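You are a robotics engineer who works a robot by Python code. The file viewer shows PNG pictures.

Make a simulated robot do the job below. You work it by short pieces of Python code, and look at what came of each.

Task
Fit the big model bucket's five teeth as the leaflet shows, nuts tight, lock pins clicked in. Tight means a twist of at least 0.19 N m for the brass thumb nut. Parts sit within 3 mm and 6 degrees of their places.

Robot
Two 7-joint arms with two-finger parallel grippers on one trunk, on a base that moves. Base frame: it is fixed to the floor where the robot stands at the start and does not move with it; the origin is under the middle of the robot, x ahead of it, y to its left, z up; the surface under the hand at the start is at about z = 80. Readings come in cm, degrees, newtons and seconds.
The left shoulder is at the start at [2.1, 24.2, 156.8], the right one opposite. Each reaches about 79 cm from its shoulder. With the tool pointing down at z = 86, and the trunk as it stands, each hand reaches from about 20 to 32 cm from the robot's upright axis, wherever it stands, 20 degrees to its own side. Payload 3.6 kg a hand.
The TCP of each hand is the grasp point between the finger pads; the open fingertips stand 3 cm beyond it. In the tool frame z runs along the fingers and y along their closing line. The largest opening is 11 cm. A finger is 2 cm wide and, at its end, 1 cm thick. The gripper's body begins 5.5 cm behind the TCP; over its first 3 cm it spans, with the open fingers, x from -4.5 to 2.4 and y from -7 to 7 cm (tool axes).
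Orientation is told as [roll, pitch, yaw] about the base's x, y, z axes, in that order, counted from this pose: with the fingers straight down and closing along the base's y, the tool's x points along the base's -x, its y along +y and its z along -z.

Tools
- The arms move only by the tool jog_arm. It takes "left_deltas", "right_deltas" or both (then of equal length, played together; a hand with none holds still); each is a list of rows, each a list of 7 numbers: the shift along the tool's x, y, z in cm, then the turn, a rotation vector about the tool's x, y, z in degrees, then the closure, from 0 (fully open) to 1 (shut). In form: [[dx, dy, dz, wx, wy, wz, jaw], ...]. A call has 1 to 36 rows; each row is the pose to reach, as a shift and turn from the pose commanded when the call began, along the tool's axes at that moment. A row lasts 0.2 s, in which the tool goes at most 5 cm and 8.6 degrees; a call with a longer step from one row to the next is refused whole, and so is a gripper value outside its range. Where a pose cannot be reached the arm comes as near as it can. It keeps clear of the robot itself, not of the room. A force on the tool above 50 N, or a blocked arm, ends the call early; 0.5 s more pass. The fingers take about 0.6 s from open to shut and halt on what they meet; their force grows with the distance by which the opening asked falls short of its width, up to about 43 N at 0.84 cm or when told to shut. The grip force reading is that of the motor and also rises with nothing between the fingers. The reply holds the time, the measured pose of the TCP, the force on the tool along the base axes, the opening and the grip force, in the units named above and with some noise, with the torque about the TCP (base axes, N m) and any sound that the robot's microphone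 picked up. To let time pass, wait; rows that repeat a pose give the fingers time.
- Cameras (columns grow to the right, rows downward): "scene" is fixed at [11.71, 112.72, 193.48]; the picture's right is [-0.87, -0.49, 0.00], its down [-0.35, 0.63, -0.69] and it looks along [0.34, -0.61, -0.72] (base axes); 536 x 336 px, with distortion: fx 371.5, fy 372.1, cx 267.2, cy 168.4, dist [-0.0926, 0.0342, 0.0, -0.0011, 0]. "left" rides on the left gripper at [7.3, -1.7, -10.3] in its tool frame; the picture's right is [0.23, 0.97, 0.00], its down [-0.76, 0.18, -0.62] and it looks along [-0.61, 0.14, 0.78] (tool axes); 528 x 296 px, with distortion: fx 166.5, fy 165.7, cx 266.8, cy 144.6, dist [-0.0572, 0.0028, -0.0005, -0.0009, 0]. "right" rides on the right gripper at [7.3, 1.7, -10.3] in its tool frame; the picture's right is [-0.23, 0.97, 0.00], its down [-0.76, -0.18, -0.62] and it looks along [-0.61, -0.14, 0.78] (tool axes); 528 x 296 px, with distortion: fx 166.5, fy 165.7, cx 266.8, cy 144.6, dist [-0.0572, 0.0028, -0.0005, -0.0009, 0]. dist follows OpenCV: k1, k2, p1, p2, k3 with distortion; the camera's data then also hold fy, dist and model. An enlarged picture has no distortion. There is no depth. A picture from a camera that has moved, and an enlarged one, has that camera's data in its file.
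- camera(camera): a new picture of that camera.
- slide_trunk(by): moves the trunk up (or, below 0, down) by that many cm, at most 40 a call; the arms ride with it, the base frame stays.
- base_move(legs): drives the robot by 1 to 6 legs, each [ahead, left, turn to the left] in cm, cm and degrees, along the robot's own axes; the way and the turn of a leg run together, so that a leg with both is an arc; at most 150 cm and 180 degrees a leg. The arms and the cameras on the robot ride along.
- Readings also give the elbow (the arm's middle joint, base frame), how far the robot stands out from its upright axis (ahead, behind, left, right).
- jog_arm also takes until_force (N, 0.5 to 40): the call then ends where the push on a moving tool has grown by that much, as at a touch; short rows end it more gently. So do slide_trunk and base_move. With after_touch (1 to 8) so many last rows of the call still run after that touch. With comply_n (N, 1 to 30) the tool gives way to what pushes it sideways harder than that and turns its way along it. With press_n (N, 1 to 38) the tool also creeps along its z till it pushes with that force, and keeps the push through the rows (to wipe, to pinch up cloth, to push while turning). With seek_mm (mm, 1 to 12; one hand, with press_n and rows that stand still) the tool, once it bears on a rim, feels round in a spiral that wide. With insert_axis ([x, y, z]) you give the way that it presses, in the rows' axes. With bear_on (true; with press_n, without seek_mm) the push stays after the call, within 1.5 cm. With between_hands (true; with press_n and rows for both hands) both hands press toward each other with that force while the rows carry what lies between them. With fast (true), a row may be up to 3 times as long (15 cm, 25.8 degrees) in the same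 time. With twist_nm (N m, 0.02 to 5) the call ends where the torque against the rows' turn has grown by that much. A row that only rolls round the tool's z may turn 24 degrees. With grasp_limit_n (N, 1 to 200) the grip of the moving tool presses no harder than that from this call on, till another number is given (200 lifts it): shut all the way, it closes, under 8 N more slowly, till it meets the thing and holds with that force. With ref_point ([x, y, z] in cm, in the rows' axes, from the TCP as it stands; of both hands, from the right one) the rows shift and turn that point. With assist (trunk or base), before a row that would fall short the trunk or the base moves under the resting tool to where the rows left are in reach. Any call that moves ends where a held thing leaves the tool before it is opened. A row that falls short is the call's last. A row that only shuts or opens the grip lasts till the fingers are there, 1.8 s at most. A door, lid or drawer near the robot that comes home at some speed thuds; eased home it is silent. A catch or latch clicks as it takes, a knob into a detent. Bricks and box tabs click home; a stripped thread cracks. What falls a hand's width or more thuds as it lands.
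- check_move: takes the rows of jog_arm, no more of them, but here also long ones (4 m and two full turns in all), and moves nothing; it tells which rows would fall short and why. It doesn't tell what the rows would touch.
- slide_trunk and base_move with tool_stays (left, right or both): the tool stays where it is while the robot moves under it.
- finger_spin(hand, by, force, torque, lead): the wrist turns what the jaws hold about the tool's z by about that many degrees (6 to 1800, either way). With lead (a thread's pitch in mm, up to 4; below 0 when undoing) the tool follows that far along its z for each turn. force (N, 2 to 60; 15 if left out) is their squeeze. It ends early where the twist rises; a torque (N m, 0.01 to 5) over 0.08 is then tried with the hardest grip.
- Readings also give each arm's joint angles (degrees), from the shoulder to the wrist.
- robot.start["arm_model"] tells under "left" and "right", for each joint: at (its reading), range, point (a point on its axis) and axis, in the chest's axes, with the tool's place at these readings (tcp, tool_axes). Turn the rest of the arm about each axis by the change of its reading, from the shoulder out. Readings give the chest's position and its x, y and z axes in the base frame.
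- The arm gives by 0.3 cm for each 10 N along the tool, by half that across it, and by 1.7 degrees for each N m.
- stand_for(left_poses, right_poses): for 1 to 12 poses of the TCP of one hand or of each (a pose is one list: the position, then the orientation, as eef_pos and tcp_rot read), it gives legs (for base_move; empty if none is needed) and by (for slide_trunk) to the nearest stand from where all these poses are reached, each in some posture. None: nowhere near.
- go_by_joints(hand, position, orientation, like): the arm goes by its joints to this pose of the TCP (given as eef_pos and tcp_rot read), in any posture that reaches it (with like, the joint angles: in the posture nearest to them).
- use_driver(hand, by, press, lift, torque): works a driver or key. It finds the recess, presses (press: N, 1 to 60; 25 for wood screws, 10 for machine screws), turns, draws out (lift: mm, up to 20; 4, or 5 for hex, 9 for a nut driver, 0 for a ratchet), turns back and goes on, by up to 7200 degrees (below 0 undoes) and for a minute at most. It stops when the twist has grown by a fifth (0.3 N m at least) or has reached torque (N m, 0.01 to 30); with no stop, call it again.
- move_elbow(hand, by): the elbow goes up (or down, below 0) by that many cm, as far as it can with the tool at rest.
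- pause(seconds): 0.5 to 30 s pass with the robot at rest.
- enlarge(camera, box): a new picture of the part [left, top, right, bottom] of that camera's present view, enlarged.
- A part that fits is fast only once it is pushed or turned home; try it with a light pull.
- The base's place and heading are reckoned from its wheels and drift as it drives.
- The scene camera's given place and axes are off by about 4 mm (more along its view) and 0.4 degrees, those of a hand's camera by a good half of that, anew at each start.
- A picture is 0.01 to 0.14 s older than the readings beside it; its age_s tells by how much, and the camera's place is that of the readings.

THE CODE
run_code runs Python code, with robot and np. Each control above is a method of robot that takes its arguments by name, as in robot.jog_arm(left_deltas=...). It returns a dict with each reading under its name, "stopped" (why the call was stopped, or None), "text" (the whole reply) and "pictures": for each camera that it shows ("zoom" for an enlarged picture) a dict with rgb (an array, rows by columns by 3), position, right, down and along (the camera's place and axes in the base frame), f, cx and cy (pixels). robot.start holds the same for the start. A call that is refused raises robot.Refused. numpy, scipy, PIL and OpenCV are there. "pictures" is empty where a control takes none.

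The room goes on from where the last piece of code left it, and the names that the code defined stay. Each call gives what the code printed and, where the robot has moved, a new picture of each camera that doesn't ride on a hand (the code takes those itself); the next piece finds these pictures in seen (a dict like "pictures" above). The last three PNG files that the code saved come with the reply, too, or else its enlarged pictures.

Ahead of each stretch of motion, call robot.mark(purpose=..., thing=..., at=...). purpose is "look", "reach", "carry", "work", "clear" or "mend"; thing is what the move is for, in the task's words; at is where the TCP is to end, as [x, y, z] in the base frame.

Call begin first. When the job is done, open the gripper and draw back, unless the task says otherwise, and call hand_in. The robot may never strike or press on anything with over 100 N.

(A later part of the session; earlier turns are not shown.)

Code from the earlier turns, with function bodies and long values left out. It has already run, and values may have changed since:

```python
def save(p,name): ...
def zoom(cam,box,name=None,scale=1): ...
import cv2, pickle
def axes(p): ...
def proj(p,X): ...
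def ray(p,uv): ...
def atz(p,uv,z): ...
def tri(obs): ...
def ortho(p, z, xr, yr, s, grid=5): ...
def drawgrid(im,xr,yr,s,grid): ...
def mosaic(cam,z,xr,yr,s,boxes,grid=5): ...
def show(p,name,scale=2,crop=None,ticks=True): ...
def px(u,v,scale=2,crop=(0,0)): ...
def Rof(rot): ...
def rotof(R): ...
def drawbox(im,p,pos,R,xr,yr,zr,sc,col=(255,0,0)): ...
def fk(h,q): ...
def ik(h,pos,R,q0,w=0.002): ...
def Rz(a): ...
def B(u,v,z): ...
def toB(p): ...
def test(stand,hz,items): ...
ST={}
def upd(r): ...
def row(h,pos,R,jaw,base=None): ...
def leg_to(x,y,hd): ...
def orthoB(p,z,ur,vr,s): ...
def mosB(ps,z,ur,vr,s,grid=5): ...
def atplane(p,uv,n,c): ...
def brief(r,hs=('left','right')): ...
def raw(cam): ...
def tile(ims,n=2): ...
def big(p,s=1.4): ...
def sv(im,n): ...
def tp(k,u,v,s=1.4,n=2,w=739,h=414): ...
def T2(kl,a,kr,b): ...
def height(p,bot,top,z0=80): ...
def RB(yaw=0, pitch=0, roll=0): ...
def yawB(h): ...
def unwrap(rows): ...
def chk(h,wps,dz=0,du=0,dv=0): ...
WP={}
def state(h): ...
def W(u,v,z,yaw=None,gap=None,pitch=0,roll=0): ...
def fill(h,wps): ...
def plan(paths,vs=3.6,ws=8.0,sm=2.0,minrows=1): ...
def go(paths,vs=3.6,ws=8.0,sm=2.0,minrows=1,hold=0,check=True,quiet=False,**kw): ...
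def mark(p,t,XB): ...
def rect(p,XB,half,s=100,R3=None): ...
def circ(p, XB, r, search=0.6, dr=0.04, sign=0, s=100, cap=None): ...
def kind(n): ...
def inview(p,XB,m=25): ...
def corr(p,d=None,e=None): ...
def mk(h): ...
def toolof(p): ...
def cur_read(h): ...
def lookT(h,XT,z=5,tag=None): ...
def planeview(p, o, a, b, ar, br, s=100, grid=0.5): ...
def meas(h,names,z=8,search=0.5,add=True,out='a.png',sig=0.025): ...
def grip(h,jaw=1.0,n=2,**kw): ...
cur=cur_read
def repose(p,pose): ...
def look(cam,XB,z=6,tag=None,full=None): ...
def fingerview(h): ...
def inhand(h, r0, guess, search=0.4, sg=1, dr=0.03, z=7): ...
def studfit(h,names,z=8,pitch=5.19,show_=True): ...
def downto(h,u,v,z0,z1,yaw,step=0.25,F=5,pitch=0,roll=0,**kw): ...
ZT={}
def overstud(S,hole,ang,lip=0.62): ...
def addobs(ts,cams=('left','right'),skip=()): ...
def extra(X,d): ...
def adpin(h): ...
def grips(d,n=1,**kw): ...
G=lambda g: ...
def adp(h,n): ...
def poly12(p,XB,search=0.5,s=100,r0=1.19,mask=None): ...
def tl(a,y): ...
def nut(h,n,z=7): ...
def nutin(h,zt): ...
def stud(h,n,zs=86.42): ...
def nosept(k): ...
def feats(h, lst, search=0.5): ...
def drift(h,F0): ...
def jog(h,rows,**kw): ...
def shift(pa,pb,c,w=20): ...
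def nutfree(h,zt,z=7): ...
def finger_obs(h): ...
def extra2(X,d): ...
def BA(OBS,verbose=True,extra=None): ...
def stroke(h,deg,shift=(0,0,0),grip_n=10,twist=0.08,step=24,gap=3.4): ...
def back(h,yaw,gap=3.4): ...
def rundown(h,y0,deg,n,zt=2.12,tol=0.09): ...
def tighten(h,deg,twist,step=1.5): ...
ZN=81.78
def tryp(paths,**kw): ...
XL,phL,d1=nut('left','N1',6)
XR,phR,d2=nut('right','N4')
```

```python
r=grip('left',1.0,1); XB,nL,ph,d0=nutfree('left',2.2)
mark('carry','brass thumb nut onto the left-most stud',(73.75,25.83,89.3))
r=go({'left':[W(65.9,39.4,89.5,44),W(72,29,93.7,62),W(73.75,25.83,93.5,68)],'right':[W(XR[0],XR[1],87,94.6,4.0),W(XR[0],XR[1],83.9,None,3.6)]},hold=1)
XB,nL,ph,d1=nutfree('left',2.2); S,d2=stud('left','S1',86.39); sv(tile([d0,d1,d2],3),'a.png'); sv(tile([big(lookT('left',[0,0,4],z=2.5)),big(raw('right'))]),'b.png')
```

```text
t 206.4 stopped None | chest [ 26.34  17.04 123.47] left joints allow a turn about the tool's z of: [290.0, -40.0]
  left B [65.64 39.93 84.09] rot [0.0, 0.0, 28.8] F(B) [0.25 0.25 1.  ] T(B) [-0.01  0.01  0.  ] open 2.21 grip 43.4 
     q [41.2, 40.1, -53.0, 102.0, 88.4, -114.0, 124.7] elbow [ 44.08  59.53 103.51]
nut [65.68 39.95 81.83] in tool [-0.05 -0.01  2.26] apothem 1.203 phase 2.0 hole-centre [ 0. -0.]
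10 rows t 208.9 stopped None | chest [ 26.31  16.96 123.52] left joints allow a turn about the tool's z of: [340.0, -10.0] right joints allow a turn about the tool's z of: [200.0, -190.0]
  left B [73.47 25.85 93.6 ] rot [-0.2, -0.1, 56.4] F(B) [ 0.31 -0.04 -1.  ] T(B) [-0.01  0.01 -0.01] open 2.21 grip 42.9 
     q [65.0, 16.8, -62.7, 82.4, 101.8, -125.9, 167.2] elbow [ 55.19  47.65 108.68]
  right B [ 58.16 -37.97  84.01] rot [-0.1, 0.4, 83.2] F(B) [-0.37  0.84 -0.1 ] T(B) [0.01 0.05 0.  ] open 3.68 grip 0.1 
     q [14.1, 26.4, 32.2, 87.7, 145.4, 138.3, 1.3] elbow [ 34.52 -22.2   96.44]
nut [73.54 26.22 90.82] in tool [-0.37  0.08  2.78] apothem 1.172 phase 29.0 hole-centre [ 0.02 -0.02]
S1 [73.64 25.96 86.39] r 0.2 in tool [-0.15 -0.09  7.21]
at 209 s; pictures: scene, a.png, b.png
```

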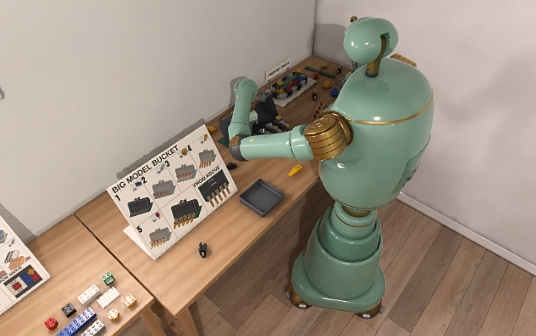

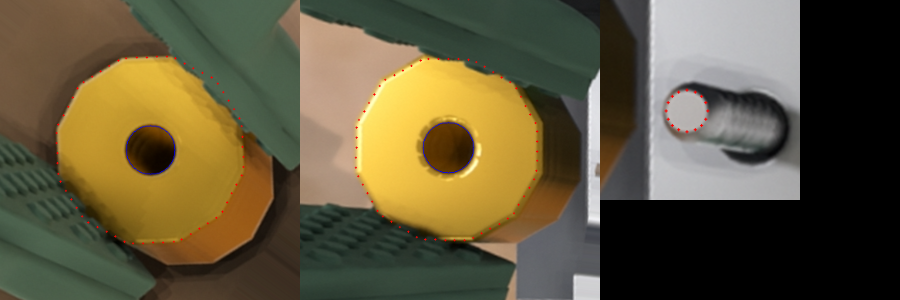

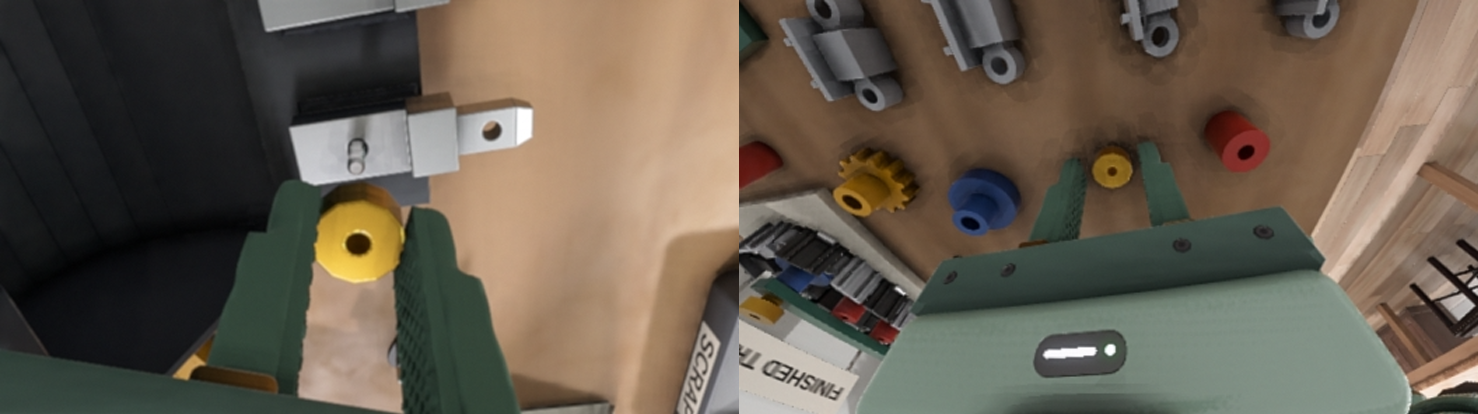

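```python
def nuthole(h,zt):
    pos,R=cur(h); XB=toB(pos+R@np.array([0,0,zt])); p=look(h,XB,z=7); q=corr(p)
    X,ap,ph,Xh,d=poly12(q,XB,0.45); Xc=(X+Xh)/2 if np.linalg.norm(X-Xh)<0.04 else Xh
    a=R.T@(B(*Xc)-pos); print('nut in tool',a,'top z',round(Xc[2],2),'apothem',round(ap,3),'phase',round(ph,1)); return a,ph,d
def setnut(h,n,zt):
    a,ph,d=nuthole(h,zt); S,d2=stud(h,n,86.39); pos,R=cur(h); s=R.T@(B(*S)-pos); 
    dx,dy=s[0]-a[0],s[1]-a[1]; gap=s[2]-(zt+1.8); print('shift',round(dx,2),round(dy,2),'gap',round(gap,2))
    z1=gap-0.4; n1=int(np.ceil(z1/0.45)); rows=[[dx*min(1,k/3),dy*min(1,k/3),z1*k/n1,0,0,0,1] for k in range(1,n1+1)]
    rows+=[[dx,dy,z1+0.12*k,0,0,0,1] for k in range(1,19)]
    r=jog(h,rows,until_force=4); return r,[d,d2]
r,ds=setnut('left','S1',2.26); a,ph,d=nuthole('left',2.26); sv(tile(ds+[d],3),'a.png')
```

```text
nut in tool [-0.04 -0.    2.26] top z 91.34 apothem 1.187 phase 0.6
S1 [73.64 25.96 86.39] r 0.2 in tool [-0.15 -0.09  7.21]
shift -0.11 -0.09 gap 3.15
t 213.5 stopped stopped in row 21 (left hand): the force on the tool changed by as much as was asked; the commanded pose now lies on the row's line, as far along as the tool got | chest [ 26.3   16.93 123.52] left joints allow a turn about the tool's z of: [330.0, -10.0] stopped in row 21 (left hand): the force on the tool changed by as much as was asked; the commanded pose now lies on the row's line, as far along as the tool got
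  left B [73.73 25.9  89.23] rot [-0.2, 0.0, 56.4] F(B) [-0.59 -2.67  0.7 ] T(B) [-0.05  0.03  0.02] open 2.21 grip 42.6 
     q [60.7, 15.5, -62.4, 78.3, 93.6, -119.5, 160.3] elbow [ 53.97  47.05 106.57]
nut in tool [-0.01 -0.01  2.26] top z 86.97 apothem 1.184 phase 0.9
at 214 s; pictures: scene, a.png
```

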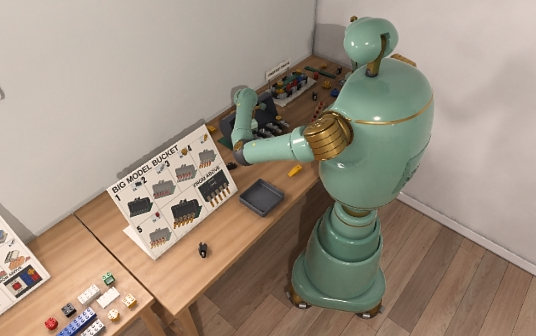

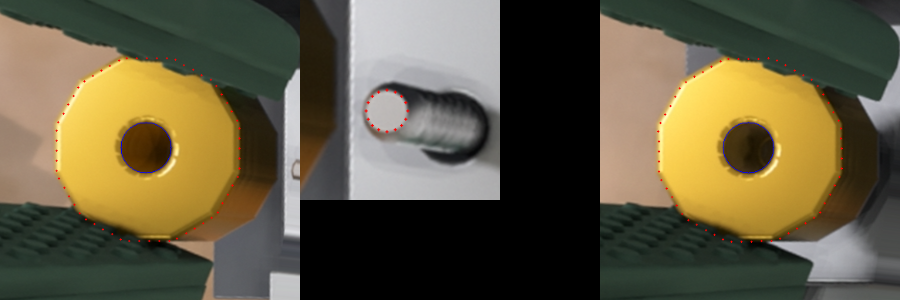

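```python
def rundown(h,y0,deg,n,zt,first=True,tol=0.1):
    tot=0
    for i in range(n):
        s=np.zeros(3)
        if not(first and i==0):
            back(h,y0); a,ph,d=nuthole(h,zt); s=np.array([a[0],a[1],0])
            if np.linalg.norm(s)>0.45: print('large offset'); return None
            if np.linalg.norm(s)<tol: s=np.zeros(3)
        ya=state(h)[3]; r=stroke(h,deg,s); tot+=ya-WP[h][3]
        if r['stopped'] or abs(ST[h+'_ft_torque'][2])>0.07 or 'reach' in r['text']: break
    print('total',round(tot)); return r
print(robot.check_move(left_deltas=[[0,0,0,0,0,24*k,1] for k in range(1,8)])['text'])
mark('work','brass thumb nut on the left-most stud',(73.75,25.85,88.9))
r=rundown('left',66,168,9,2.26)
a,ph,d=nuthole('left',2.26); sv(big(lookT('left',[0,0,3],z=3.5),2),'b.png')
```

```text
every row is in reach
t 215.7 turned 168 to yaw -100 z 89.27 F [-1.73 -0.04 -1.2 ] Tz 0.02 open 2.29 grip 10.6  []
nut in tool [ 0.12 -0.01  2.26] top z 87.05 apothem 1.189 phase 13.6
t 220.9 turned 168 to yaw -102 z 89.22 F [-0.57  2.33  1.5 ] Tz 0.04 open 2.4 grip 9.9  []
nut in tool [0.01 0.04 2.26] top z 86.93 apothem 1.189 phase 25.5
t 226.3 turned 169 to yaw -102 z 89.07 F [-0.84 -0.37  1.1 ] Tz -0.03 open 2.39 grip 8.8  []
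nut in tool [-0.   -0.04  2.26] top z 86.88 apothem 1.196 phase 17.0
t 231.6 turned 169 to yaw -102 z 89.05 F [ 1.69  2.27 -0.6 ] Tz 0.03 open 2.25 grip 11.8  []
nut in tool [ 0.03 -0.04  2.26] top z 86.83 apothem 1.188 phase 25.9
t 236.9 turned 168 to yaw -102 z 89.03 F [1.47 1.31 0.8 ] Tz 0.03 open 2.41 grip 9.5  []
nut in tool [-0.01  0.01  2.26] top z 86.73 apothem 1.189 phase 7.7
t 242.1 turned 168 to yaw -102 z 89.02 F [ 1.26  1.37 -0.6 ] Tz 0.03 open 2.43 grip 9.2  []
nut in tool [ 0.02 -0.02  2.26] top z 86.66 apothem 1.194 phase 21.3
t 247.0 turned 168 to yaw -102 z 88.95 F [ 0.18  1.67 -0.6 ] Tz 0.0 open 2.26 grip 9.0  []
nut in tool [-0.05 -0.    2.26] top z 86.76 apothem 1.191 phase 10.8
t 252.4 turned 169 to yaw -102 z 88.85 F [1.29 1.69 1.1 ] Tz 0.05 open 2.39 grip 9.2  []
nut in tool [-0.05  0.01  2.26] top z 86.52 apothem 1.206 phase 22.4
t 257.6 turned 143 to yaw -77 z 88.79 F [-2.16  0.08  0.6 ] Tz -0.02 open 2.31 grip 6.4 stopped in row 8 (left hand): the torque grew by the amount asked; the commanded pose is now the measured one []
total 1489
nut in tool [ 0.13 -0.01  2.26] top z 86.53 apothem 1.211 phase 19.7
at 258 s; pictures: scene, b.png
```

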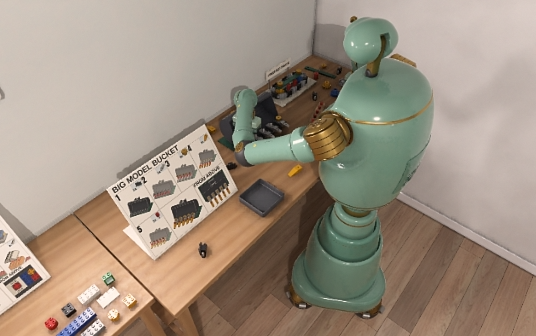

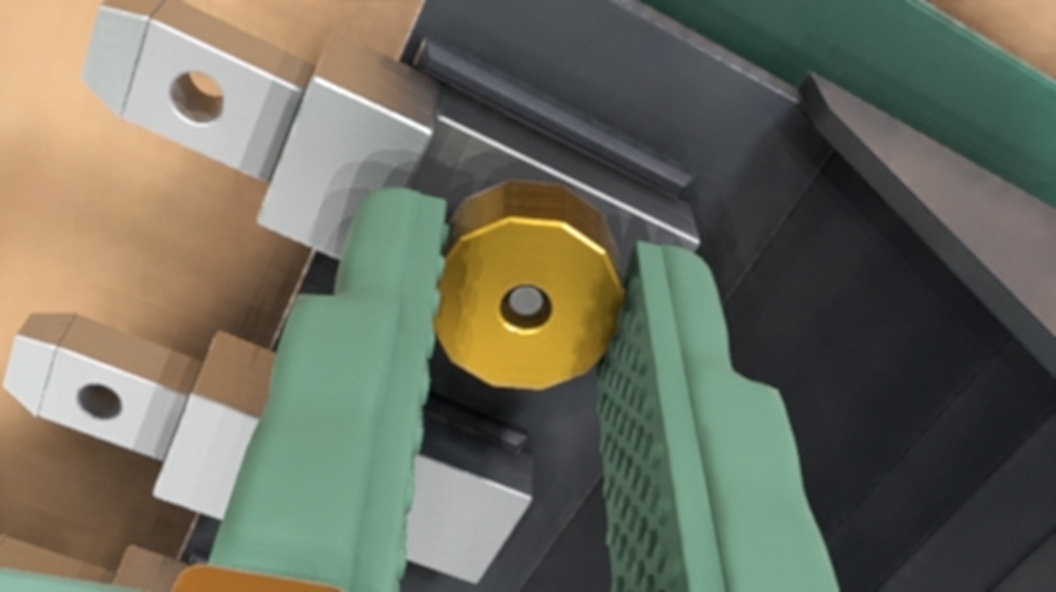

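```python
def finish(h):
    r=tighten(h,39,0.25)
    for i in range(3):
        r=jog(h,[[0,0,0,0,0,0.75*k,1] for k in range(1,5)],twist_nm=0.45)
        if ST[h+'_ft_torque'][2]>=0.245 or r['stopped']: break
    return r
r=finish('left'); a,ph,d=nuthole('left',2.26)
```

```text
t 260.7 stopped stopped in row 7 (left hand): the torque grew by the amount asked; the commanded pose is now the measured one | chest [ 26.24  17.01 123.51] left joints allow a turn about the tool's z of: [180.0, -160.0] stopped in row 7 (left hand): the torque grew by the amount asked; the commanded pose is now the measured one
  left B [73.85 25.73 88.79] rot [-0.2, 0.2, -94.4] F(B) [-1.    0.92  1.  ] T(B) [ 0.03  0.03 -0.01] open 2.21 grip 40.3 
     q [59.6, 14.4, -60.5, 77.3, 92.6, -120.9, 9.0] elbow [ 53.98  46.4  105.86]
turned 6.6
t 262.1 stopped None | chest [ 26.23  17.01 123.51] left joints allow a turn about the tool's z of: [170.0, -160.0]
  left B [73.85 25.73 88.79] rot [-0.2, 0.2, -96.9] F(B) [-2.69  0.69  1.1 ] T(B) [0.02 0.01 0.23] open 2.21 grip 40.1 
     q [59.6, 14.4, -60.6, 77.2, 92.6, -120.9, 6.5] elbow [ 53.98  46.4  105.86]
t 263.0 stopped None | chest [ 26.23  17.01 123.51] left joints allow a turn about the tool's z of: [170.0, -170.0]
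  left B [73.84 25.72 88.78] rot [-0.2, 0.2, -99.5] F(B) [-1.65  1.1   0.8 ] T(B) [-0.03  0.04  0.32] open 2.21 grip 40.1 
     q [59.6, 14.3, -60.6, 77.1, 92.7, -121.0, 4.0] elbow [ 53.75  46.71 105.54]
nut in tool [ 0.15 -0.01  2.26] top z 86.52 apothem 1.211 phase 9.7
at 263 s; pictures: scene, 705_zoom.png
```

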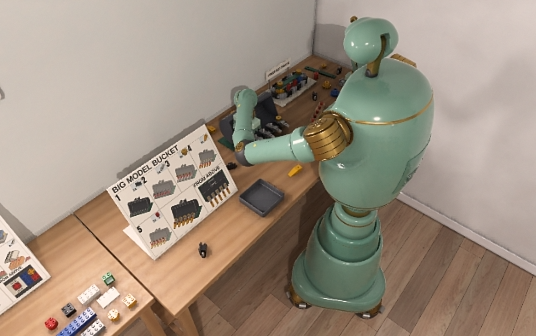

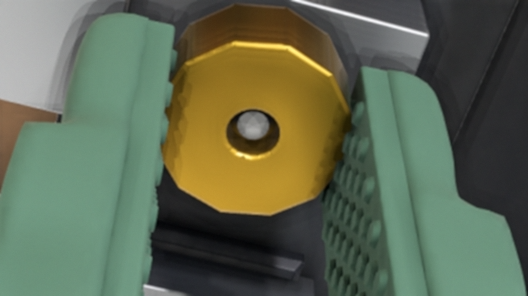

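```python
sv(big(raw('left'),2.5),'a.png')
def pose6(u,v,z,yaw,pitch=0,roll=0): return [*B(u,v,z).round(2).tolist(),*rotof(RB(yaw,pitch,roll)).round(1).tolist()]
for h in ('left','right'):
    for nm,ps in dict(N5=[pose6(93.5,17.5,84,-90,8),pose6(93.5,17.5,104,-90,8),pose6(73.7,20.6,89,0)],T3=[pose6(95,28,83.5,-12,6),pose6(97,11,83.5,-90,-8),pose6(85,38,83.5,-70),pose6(69,5,87,0),pose6(69,26,87,0)]).items():
        print(h,nm,robot.stand_for(**{h+'_poses':ps})['text'].replace('\n',' '))
print(ST['trunk travel left (down, up)'],ST['robot x, y, heading'],toB([*ST['robot x, y, heading'][:2],0]))
P=zoom('scene',[280,120,440,336]); im=cv2.resize(P['rgb'].astype(np.uint8),None,fx=3,fy=3,interpolation=cv2.INTER_CUBIC); c0=np.array([*ST['robot x, y, heading'][:2],0])
for z,r_ in [(60,14),(72,11),(80,7),(86,13),(100,16)]:
    th=np.linspace(0,2*np.pi,60); uv=(proj(P,c0+np.stack([r_*np.cos(th),r_*np.sin(th),np.full(60,z)],-1))+0.5)*3
    cv2.polylines(im,[uv.astype(np.int32)],True,(255,0,0),1); cv2.putText(im,f'z{z} r{r_}',tuple(uv[0].astype(int)-[70,0]),0,0.4,(255,255,0),1)
sv(im[:,300:1400],'b.png')
```

```text
left N5 legs: [[7.5, -7.5, 0.0], [0.0, 0.0, -30.0]] by: -10.0
left T3 legs: [[7.5, -7.5, 0.0], [0.0, 0.0, -60.0]] by: 0.0
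right N5 legs: [[7.5, 7.5, 0.0], [0.0, 0.0, 30.0]] by: -10.0
right T3 legs: [[7.5, 7.5, 0.0], [0.0, 0.0, 60.0]] by: 0.0
[-34.7, 41.6] [25.24, 12.28, -11.1] [22.34 16.99  0.  ]
at 263 s; pictures: scene, a.png, b.png
```

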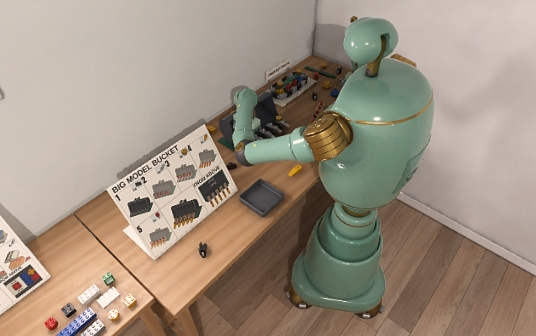

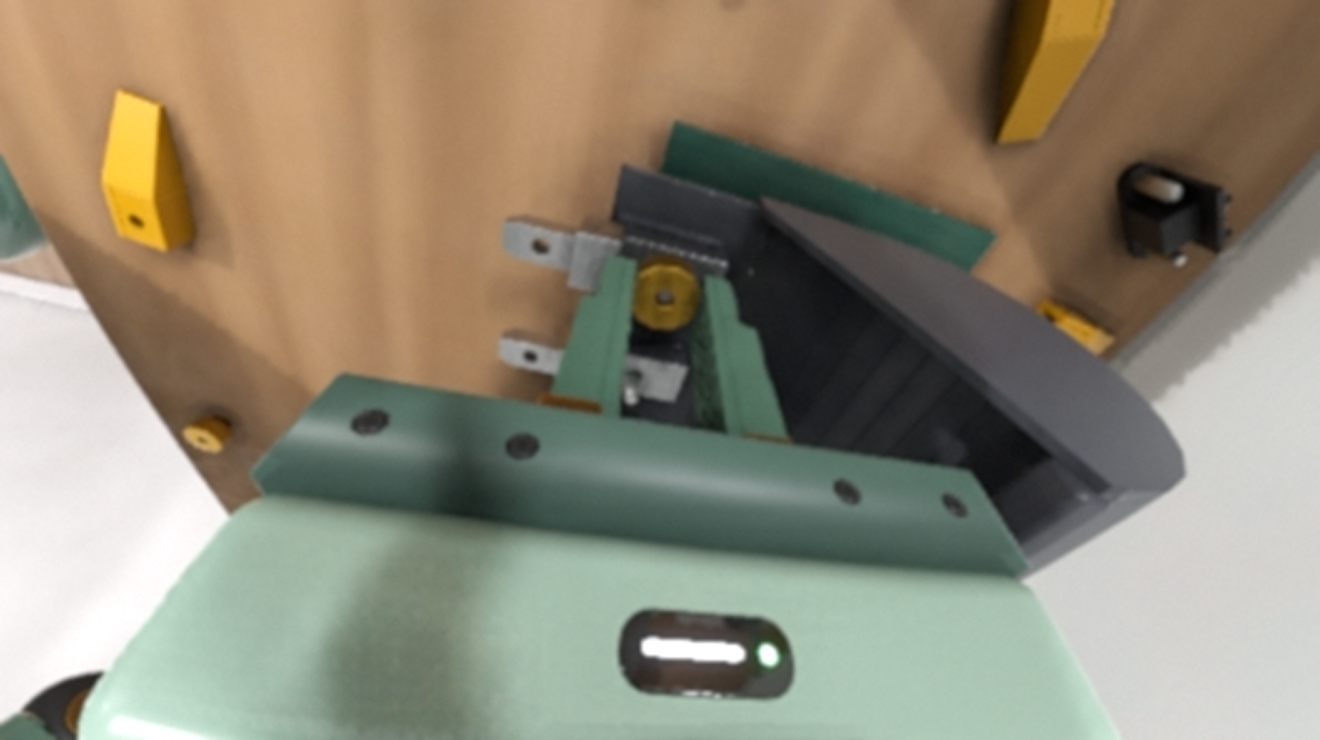

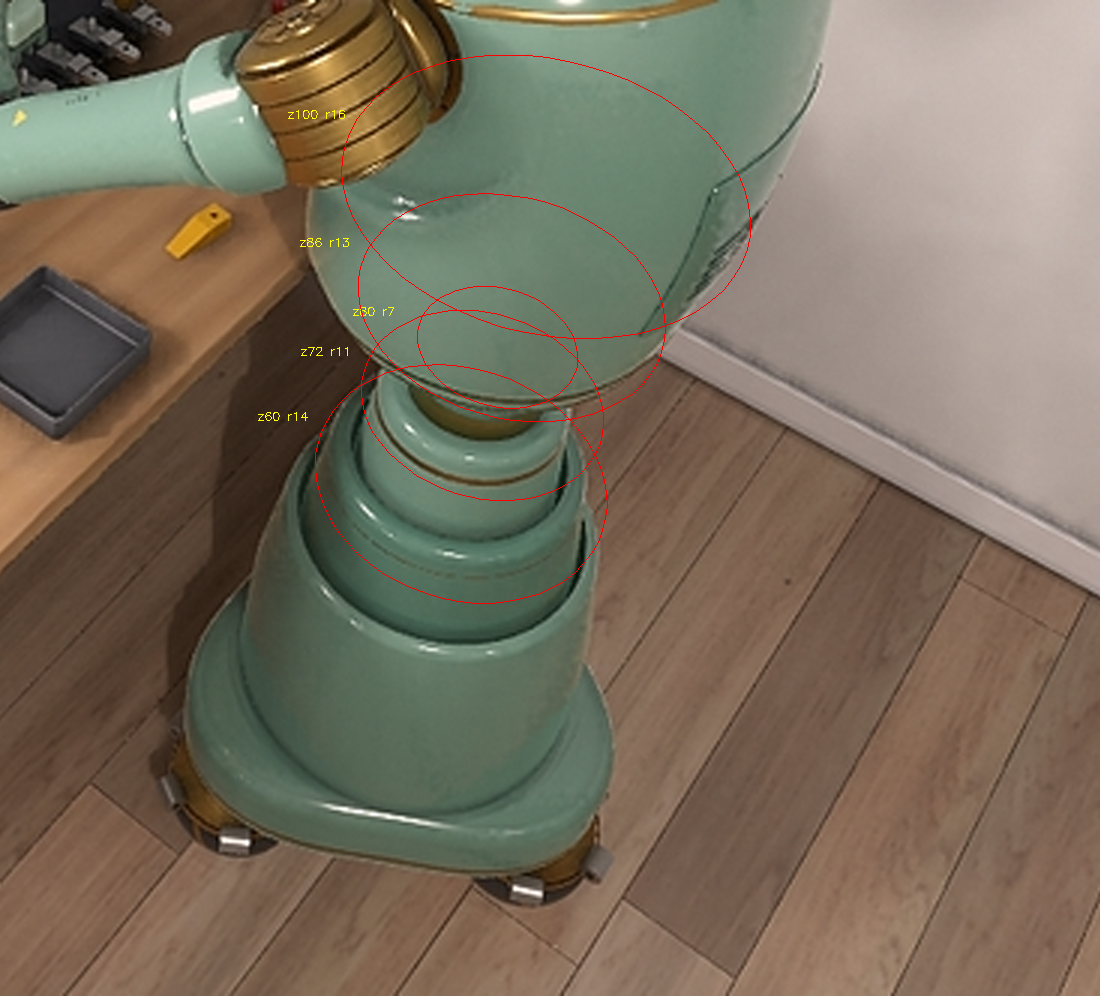

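```python
pT5=look('left',(85,36.5,81),z=3,tag='T5'); pT3=look('left',(97,27,81),z=6,tag='T3'); pT1c=look('left',(49.5,22,81),z=4,tag='T1')
a,ph,d=nuthole('right',cur('right')[0][2]-ZN)
mark('reach','brass thumb nut',(58.1,-37.9,83.95))
r=grips({'left':G(3.4),'right':1.0}); ZT['right']=2.15
XB,nR,ph,d0=nutfree('right',2.15)
mark('carry','brass thumb nut onto the fourth stud',(73.55,10.25,89.2))
r=go({'left':[W(73.8,25.75,92.5,None,3.4),W(71,28,96,None,3.6),W(62,36,101,-90,3.6)],'right':[W(58.3,-37.6,89,98),W(68,-5,94,140),W(73.55,10.25,93.5,160)]},hold=1)
S,d2=stud('right','S4',86.39); a,ph,d=nuthole('right',nR[2]); sv(tile([d0,d,d2],3),'a.png'); sv(tile([big(lookT('right',[0,0,4],z=2.5)),big(raw('left'))]),'b.png')
```

```text
nut in tool [-0.11  0.01  2.24] top z 81.78 apothem 1.209 phase 4.5
t 263.5 stopped None | chest [ 26.27  17.   123.51] left joints allow a turn about the tool's z of: [170.0, -170.0] right joints allow a turn about the tool's z of: [200.0, -190.0]
  left B [73.9  25.7  88.73] rot [-0.3, 0.3, -100.0] F(B) [-0.57 -0.22 -0.2 ] T(B) [ 0.    0.   -0.02] open 3.42 grip 0.1 
     q [59.6, 14.3, -60.6, 77.0, 92.6, -120.9, 3.3] elbow [ 53.61  46.57 105.91]
  right B [ 58.18 -37.99  83.98] rot [-0.1, 0.2, 83.1] F(B) [ 0.49 -0.41  0.  ] T(B) [-0.    0.01 -0.01] open 2.23 grip 43.3 
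     q [14.1, 26.5, 32.2, 87.7, 145.4, 138.5, 1.3] elbow [ 34.33 -22.35  96.58]
nut [ 58.17 -37.91  81.86] in tool [-0.09  0.01  2.12] apothem 1.203 phase 25.6 hole-centre [ 0. -0.]
19 rows t 267.8 stopped None | chest [ 26.32  17.12 123.28] left joints allow a turn about the tool's z of: [220.0, -160.0] right joints allow a turn about the tool's z of: [190.0, -180.0]
  left B [ 62.    36.19 101.09] rot [0.2, -0.2, -101.3] F(B) [-0.37 -0.18 -0.8 ] T(B) [-0.    0.02  0.  ] open 3.61 grip 0.0 
     q [69.3, 45.7, -64.2, 122.2, 124.8, -131.3, 28.3] elbow [ 50.09  61.95 113.39]
  right B [73.36 10.4  93.58] rot [0.2, 0.2, 148.7] F(B) [-0.9  -0.59 -0.9 ] T(B) [ 0.02 -0.01 -0.04] open 2.23 grip 43.1 
     q [52.0, 3.1, -39.7, 80.8, 148.4, 151.9, -0.7] elbow [ 52.18  -6.97 102.87]
S4 [73.49 10.26 86.39] r 0.197 in tool [0.15 0.05 7.19]
nut in tool [-0.08  0.    2.12] top z 91.46 apothem 1.183 phase 0.5
at 268 s; pictures: scene, a.png, b.png
```

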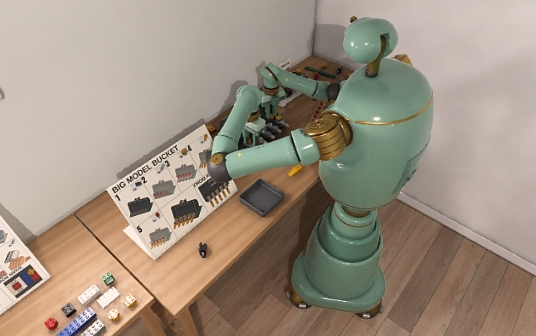

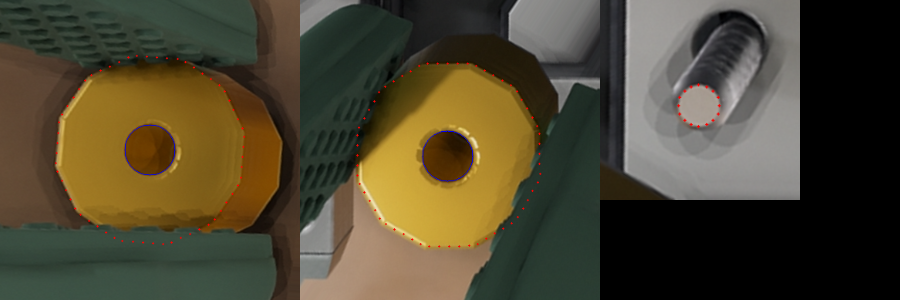

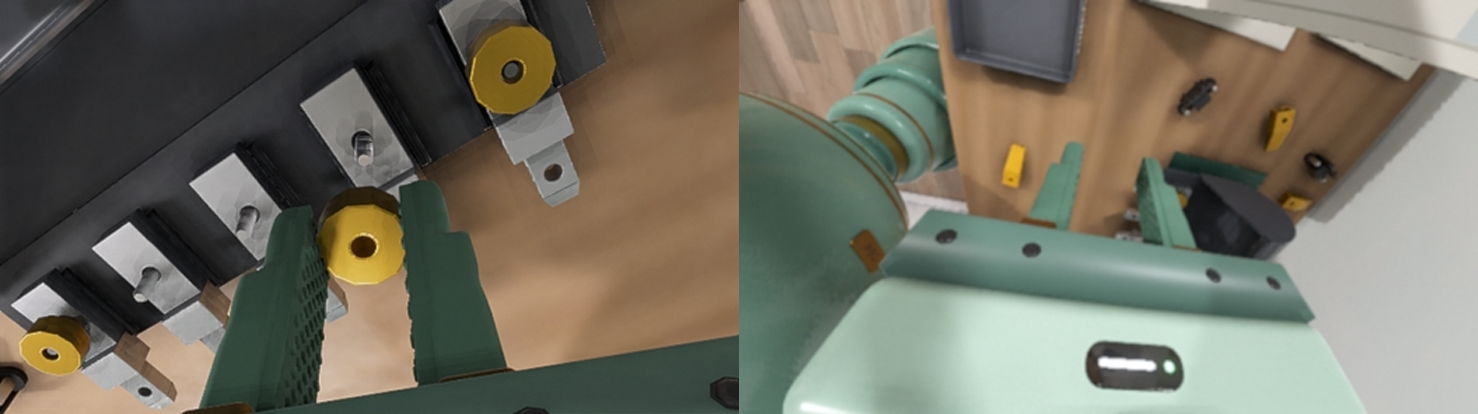

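```python
r,ds=setnut('right','S4',2.12); a,ph,d=nuthole('right',2.12)
print(robot.check_move(right_deltas=[[0,0,0,0,0,24*k,1] for k in range(1,8)])['text'])
P=zoom('scene',[225,75,305,145]); sv(big(P,2.2),'a.png')
```

```text
nut in tool [-0.08  0.01  2.12] top z 91.46 apothem 1.184 phase 0.4
S4 [73.49 10.26 86.39] r 0.197 in tool [0.15 0.05 7.19]
shift 0.23 0.05 gap 3.27
t 272.2 stopped stopped in row 20 (right hand): the force on the tool changed by as much as was asked; the commanded pose now lies on the row's line, as far along as the tool got | chest [ 26.32  17.14 123.32] right joints allow a turn about the tool's z of: [100.0, -180.0] stopped in row 20 (right hand): the force on the tool changed by as much as was asked; the commanded pose now lies on the row's line, as far along as the tool got
  right B [73.73 10.24 89.15] rot [0.1, 0.3, 148.7] F(B) [ 2.2   1.25 -1.2 ] T(B) [ 0.04 -0.04 -0.03] open 2.23 grip 43.2 
     q [45.8, -1.2, -33.1, 76.5, 144.4, 142.8, -1.3] elbow [ 50.07  -4.67 101.1 ]
nut in tool [-0.07  0.01  2.12] top z 87.03 apothem 1.198 phase 0.3
every row is in reach
at 272 s; pictures: scene, a.png
```

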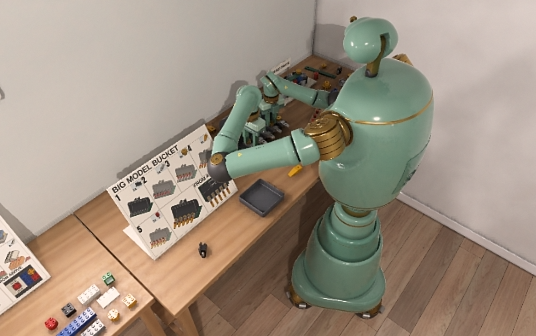

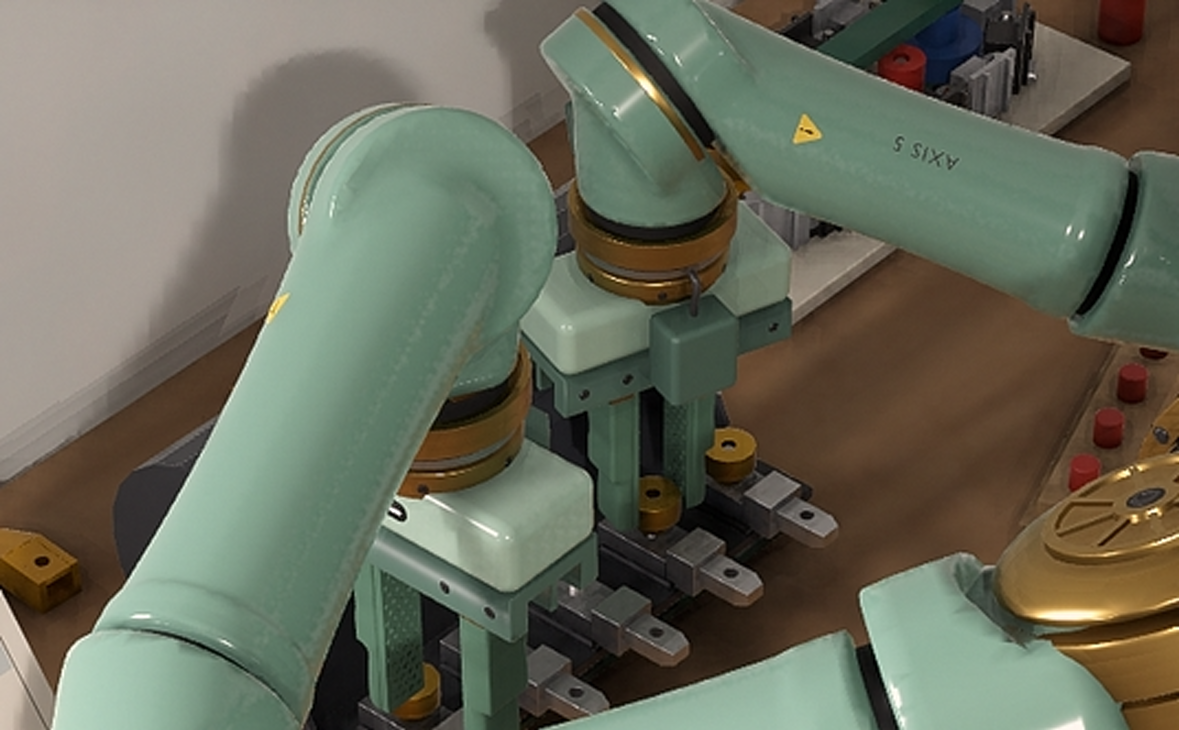

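```python
mark('work','brass thumb nut on the fourth stud',(73.55,10.25,88.75))
r=rundown('right',160,168,10,2.12)
a,ph,d=nuthole('right',2.12); sv(big(lookT('right',[0,0,3],z=3.5),2),'b.png')
```

```text
t 274.5 turned 168 to yaw -8 z 89.19 F [-6.92  0.96  1.5 ] Tz 0.0 open 2.27 grip 10.8  []
nut in tool [-0.07 -0.01  2.12] top z 86.92 apothem 1.201 phase 14.5
t 280.2 turned 168 to yaw -8 z 89.12 F [-1.82 -0.57  2.1 ] Tz 0.0 open 2.25 grip 10.9  []
nut in tool [ 0.04 -0.02  2.12] top z 86.89 apothem 1.198 phase 16.5
t 285.4 turned 168 to yaw -8 z 89.08 F [-1.29 -0.16  1.8 ] Tz -0.01 open 2.38 grip 6.9  []
nut in tool [-0.08 -0.08  2.12] top z 86.92 apothem 1.208 phase 21.0
t 290.7 turned 169 to yaw -8 z 89.03 F [-2.02 -0.1   0.3 ] Tz 0.04 open 2.43 grip 10.4  []
nut in tool [0.02 0.05 2.12] top z 86.88 apothem 1.207 phase 3.9
t 296.1 turned 168 to yaw -8 z 88.99 F [-1.98  0.73  1.  ] Tz 0.0 open 2.28 grip 6.3  []
nut in tool [0.03 0.08 2.12] top z 86.8 apothem 1.199 phase 0.9
t 301.5 turned 168 to yaw -8 z 88.87 F [-1.51 -1.63  0.8 ] Tz 0.0 open 2.41 grip 8.4  []
nut in tool [0.09 0.06 2.12] top z 86.78 apothem 1.198 phase 9.9
t 307.3 turned 168 to yaw -8 z 88.78 F [0.26 1.78 1.3 ] Tz -0.01 open 2.4 grip 9.4  []
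nut in tool [-0.06 -0.03  2.12] top z 86.64 apothem 1.208 phase 2.1
t 312.8 turned 169 to yaw -8 z 88.74 F [-7.77  0.59  1.3 ] Tz 0.03 open 2.27 grip 12.0  []
nut in tool [-0.1   0.02  2.12] top z 86.55 apothem 1.207 phase 14.5
t 318.3 turned 106 to yaw 54 z 88.63 F [-0.39  0.43  1.6 ] Tz 0.08 open 2.39 grip 8.6 stopped in row 7 (right hand): the torque grew by the amount asked; the commanded pose is now the measured one []
total 1453
nut in tool [ 0.07 -0.    2.12] top z 86.51 apothem 1.207 phase 24.8
at 318 s; pictures: scene, b.png
```

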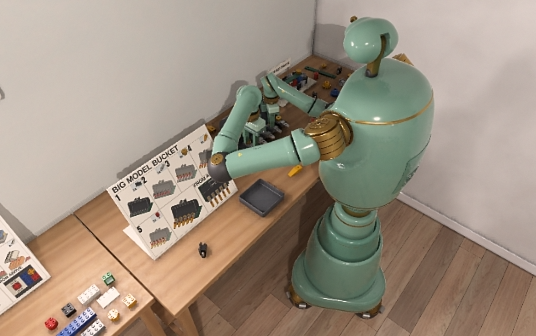

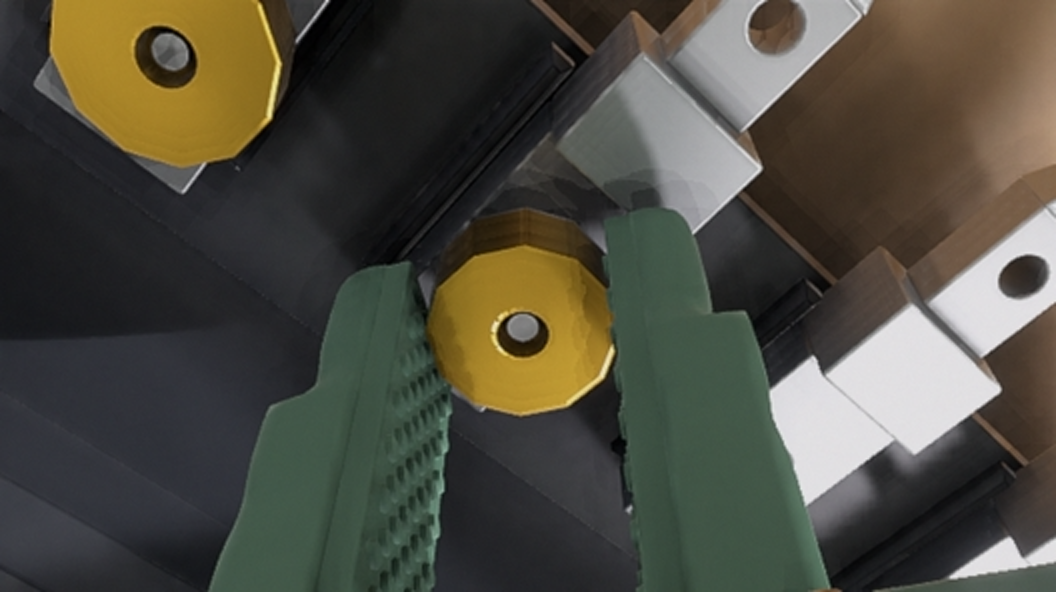

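```python
def finish(h):
    b=ST[h+'_ft_torque'][2]; r=tighten(h,42,float(np.clip(0.25-b,0.15,0.3)))
    for i in range(3):
        r=jog(h,[[0,0,0,0,0,0.75*k,1] for k in range(1,5)],twist_nm=0.45)
        if ST[h+'_ft_torque'][2]>=0.245 or r['stopped']: break
    return r
r=finish('right'); a,ph,d=nuthole('right',2.12)
print(tryp({'right':[W(73.6,10.25,91.5,60,3.4),W(70,9,92,70,3.8),W(46.4,4.0,90,120,4.0),W(46.4,4.0,84,120,4.0)]}))
```

```text
t 321.1 stopped stopped in row 7 (right hand): the torque grew by the amount asked; the commanded pose is now the measured one | chest [ 26.26  17.07 123.46] right joints allow a turn about the tool's z of: [20.0, -290.0] stopped in row 7 (right hand): the torque grew by the amount asked; the commanded pose is now the measured one
  right B [73.54 10.17 88.63] rot [0.2, 0.1, 35.9] F(B) [1.8  1.69 0.4 ] T(B) [ 0.03 -0.05  0.08] open 2.32 grip 41.9 
     q [40.0, -13.5, -15.2, 75.9, 118.7, 146.4, 93.1] elbow [47.59  0.84 99.71]
turned 7.2
t 322.5 stopped None | chest [ 26.26  17.07 123.46] right joints allow a turn about the tool's z of: [20.0, -300.0]
  right B [73.54 10.17 88.63] rot [0.2, -0.1, 33.4] F(B) [ 1.92  3.14 -0.4 ] T(B) [ 0.01 -0.05  0.28] open 2.32 grip 41.8 
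     q [39.8, -14.0, -14.5, 76.0, 117.9, 146.3, 95.1] elbow [47.19  1.28 99.75]
nut in tool [ 0.06 -0.    2.12] top z 86.51 apothem 1.207 phase 13.9
every row is in reach
at 322 s; pictures: scene, 786_zoom.png
```

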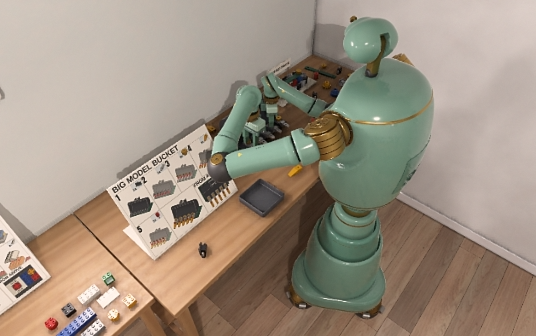

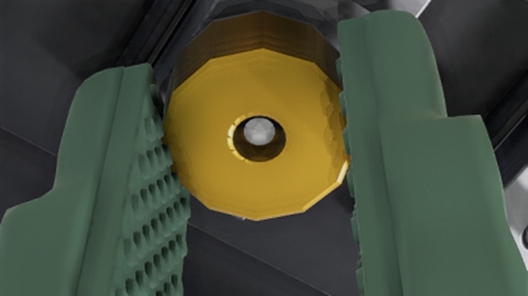

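```python
mark('clear','brass thumb nut on the fourth stud',(73.55,10.2,91.5))
r=grip('right',G(3.4),1)
mark('reach','brass thumb nut',(46.4,4.0,83.9))
r=go({'right':[W(73.55,10.2,91.3,62,3.4),W(70,9,91.8,72,3.8),W(46.4,4.0,89.5,135,4.0)]},hold=1)
XR,phR,d2=nut('right','N2'); sv(d2,'a.png'); sv(big(raw('right'),2),'b.png')
```

```text
t 323.4 stopped None | chest [ 26.21  17.03 123.46] right joints allow a turn about the tool's z of: [20.0, -300.0]
  right B [73.52 10.14 88.62] rot [0.2, 0.1, 33.0] F(B) [0.18 1.16 0.6 ] T(B) [-0.05 -0.02  0.02] open 3.4 grip 0.0 
     q [39.8, -14.1, -14.4, 75.8, 117.7, 146.3, 95.5] elbow [47.2   1.21 99.67]
15 rows t 326.5 stopped None | chest [ 26.23  17.02 123.42] right joints allow a turn about the tool's z of: [120.0, -240.0]
  right B [46.39  4.   89.65] rot [0.1, -0.2, 123.8] F(B) [-0.47 -0.71 -0.3 ] T(B) [-0.01  0.01 -0.01] open 3.98 grip 0.1 
     q [26.2, 32.5, -58.8, 140.6, 149.0, 158.9, 53.5] elbow [ 39.22 -21.87  97.76]
N2 [46.13  4.02 81.78] apothem 1.21 phase 1.7 hole [46.13  4.02 81.78] in tool [-0.17  0.15  7.87]
at 326 s; pictures: scene, a.png, b.png
```

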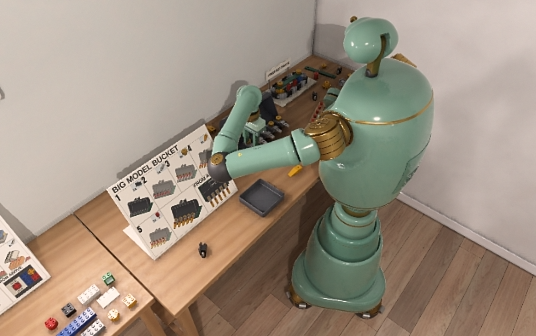

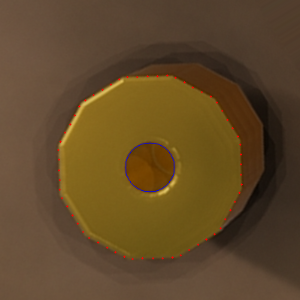

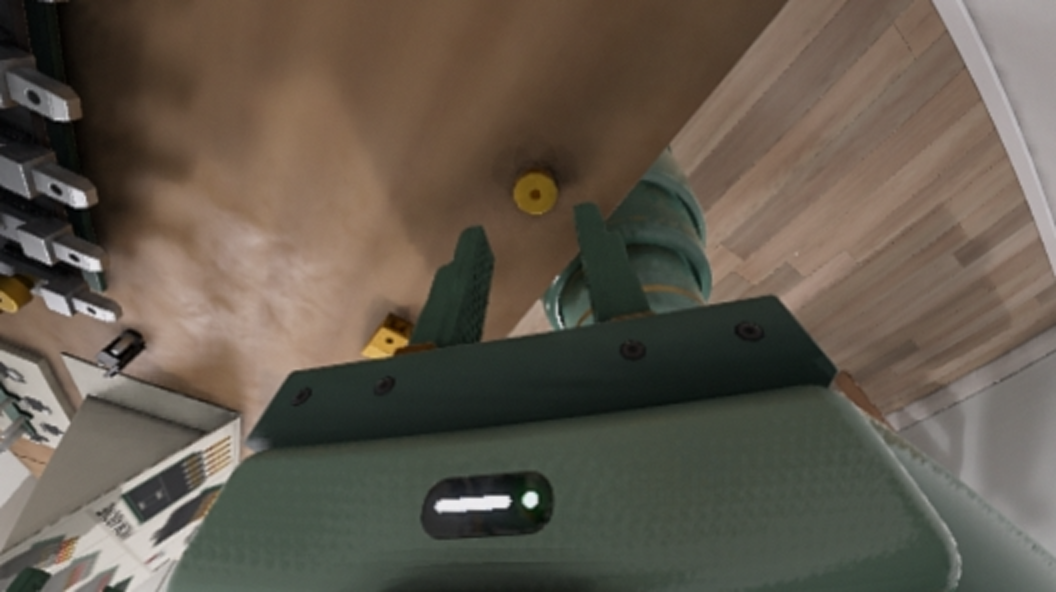

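```python
pN=[look('right',(69,8,84.5),z=4,tag='noses'),look('right',(70,21,84.8),z=5,tag='noses')]; sv(tile([big(p,2) for p in pN],1),'c.png')
r=go({'right':[W(XR[0],XR[1],86.5,135,4.0),W(XR[0],XR[1],83.9,None,3.6)]},vs=2.2,sm=2.5)
a,ph,d=nuthole('right',2.12)
assert abs(a[0])<0.3 and abs(a[1])<0.4
r=grip('right',1.0,1); XB,nR,ph,d0=nutfree('right',2.12); a,ph,d=nuthole('right',2.12)
mark('carry','brass thumb nut onto the middle stud',(73.6,15.45,89.2))
r=go({'right':[W(47,4.2,87.5,135),W(66,12,93.8,136),W(73.6,15.45,93.4,136)]},hold=1)
S,d2=stud('right','S3',86.39); a,ph,d=nuthole('right',2.12); sv(tile([d0,d,d2],3),'a.png'); sv(big(lookT('right',[0,0,4],z=2.5),2),'b.png')
```

```text
6 rows t 328.1 stopped None | chest [ 26.21  17.03 123.46] right joints allow a turn about the tool's z of: [150.0, -240.0]
  right B [46.21  3.99 83.68] rot [-0.2, 0.2, 123.8] F(B) [-0.65 -0.33 -0.6 ] T(B) [-0.05  0.03  0.01] open 3.64 grip 0.0 
     q [12.8, 30.2, -53.6, 133.0, 148.9, 141.8, 54.7] elbow [ 33.5  -20.63  95.33]
nut in tool [0.06 0.02 2.12] top z 81.56 apothem 1.212 phase 1.8
t 328.6 stopped None | chest [ 26.21  17.02 123.46] right joints allow a turn about the tool's z of: [150.0, -240.0]
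  right B [46.24  3.99 83.73] rot [-0.2, 0.2, 123.8] F(B) [-0.1  -0.02  0.5 ] T(B) [-0.    0.02  0.01] open 2.2 grip 43.1 
     q [13.0, 30.2, -53.7, 133.0, 148.9, 142.0, 54.6] elbow [ 33.25 -20.75  95.5 ]
nut [46.35  3.86 81.83] in tool [0.16 0.02 1.91] apothem 1.211 phase 26.5 hole-centre [-0.02  0.03]
nut in tool [ 0.01 -0.02  2.12] top z 81.61 apothem 1.214 phase 25.9
13 rows t 331.6 stopped None | chest [ 26.19  17.11 123.46] right joints allow a turn about the tool's z of: [120.0, -210.0]
  right B [73.77 15.54 93.47] rot [0.1, 0.0, 124.3] F(B) [-0.69  0.37  0.2 ] T(B) [ 0.03 -0.    0.  ] open 2.2 grip 42.9 
     q [53.9, -4.9, -40.1, 72.4, 149.0, 146.3, 29.0] elbow [ 52.73  -2.43 104.07]
S3 [73.67 15.46 86.39] r 0.197 in tool [-0.02  0.1   7.08]
nut in tool [ 0.02 -0.02  2.12] top z 91.35 apothem 1.197 phase 25.6
at 332 s; pictures: scene, c.png, a.png, b.png
```

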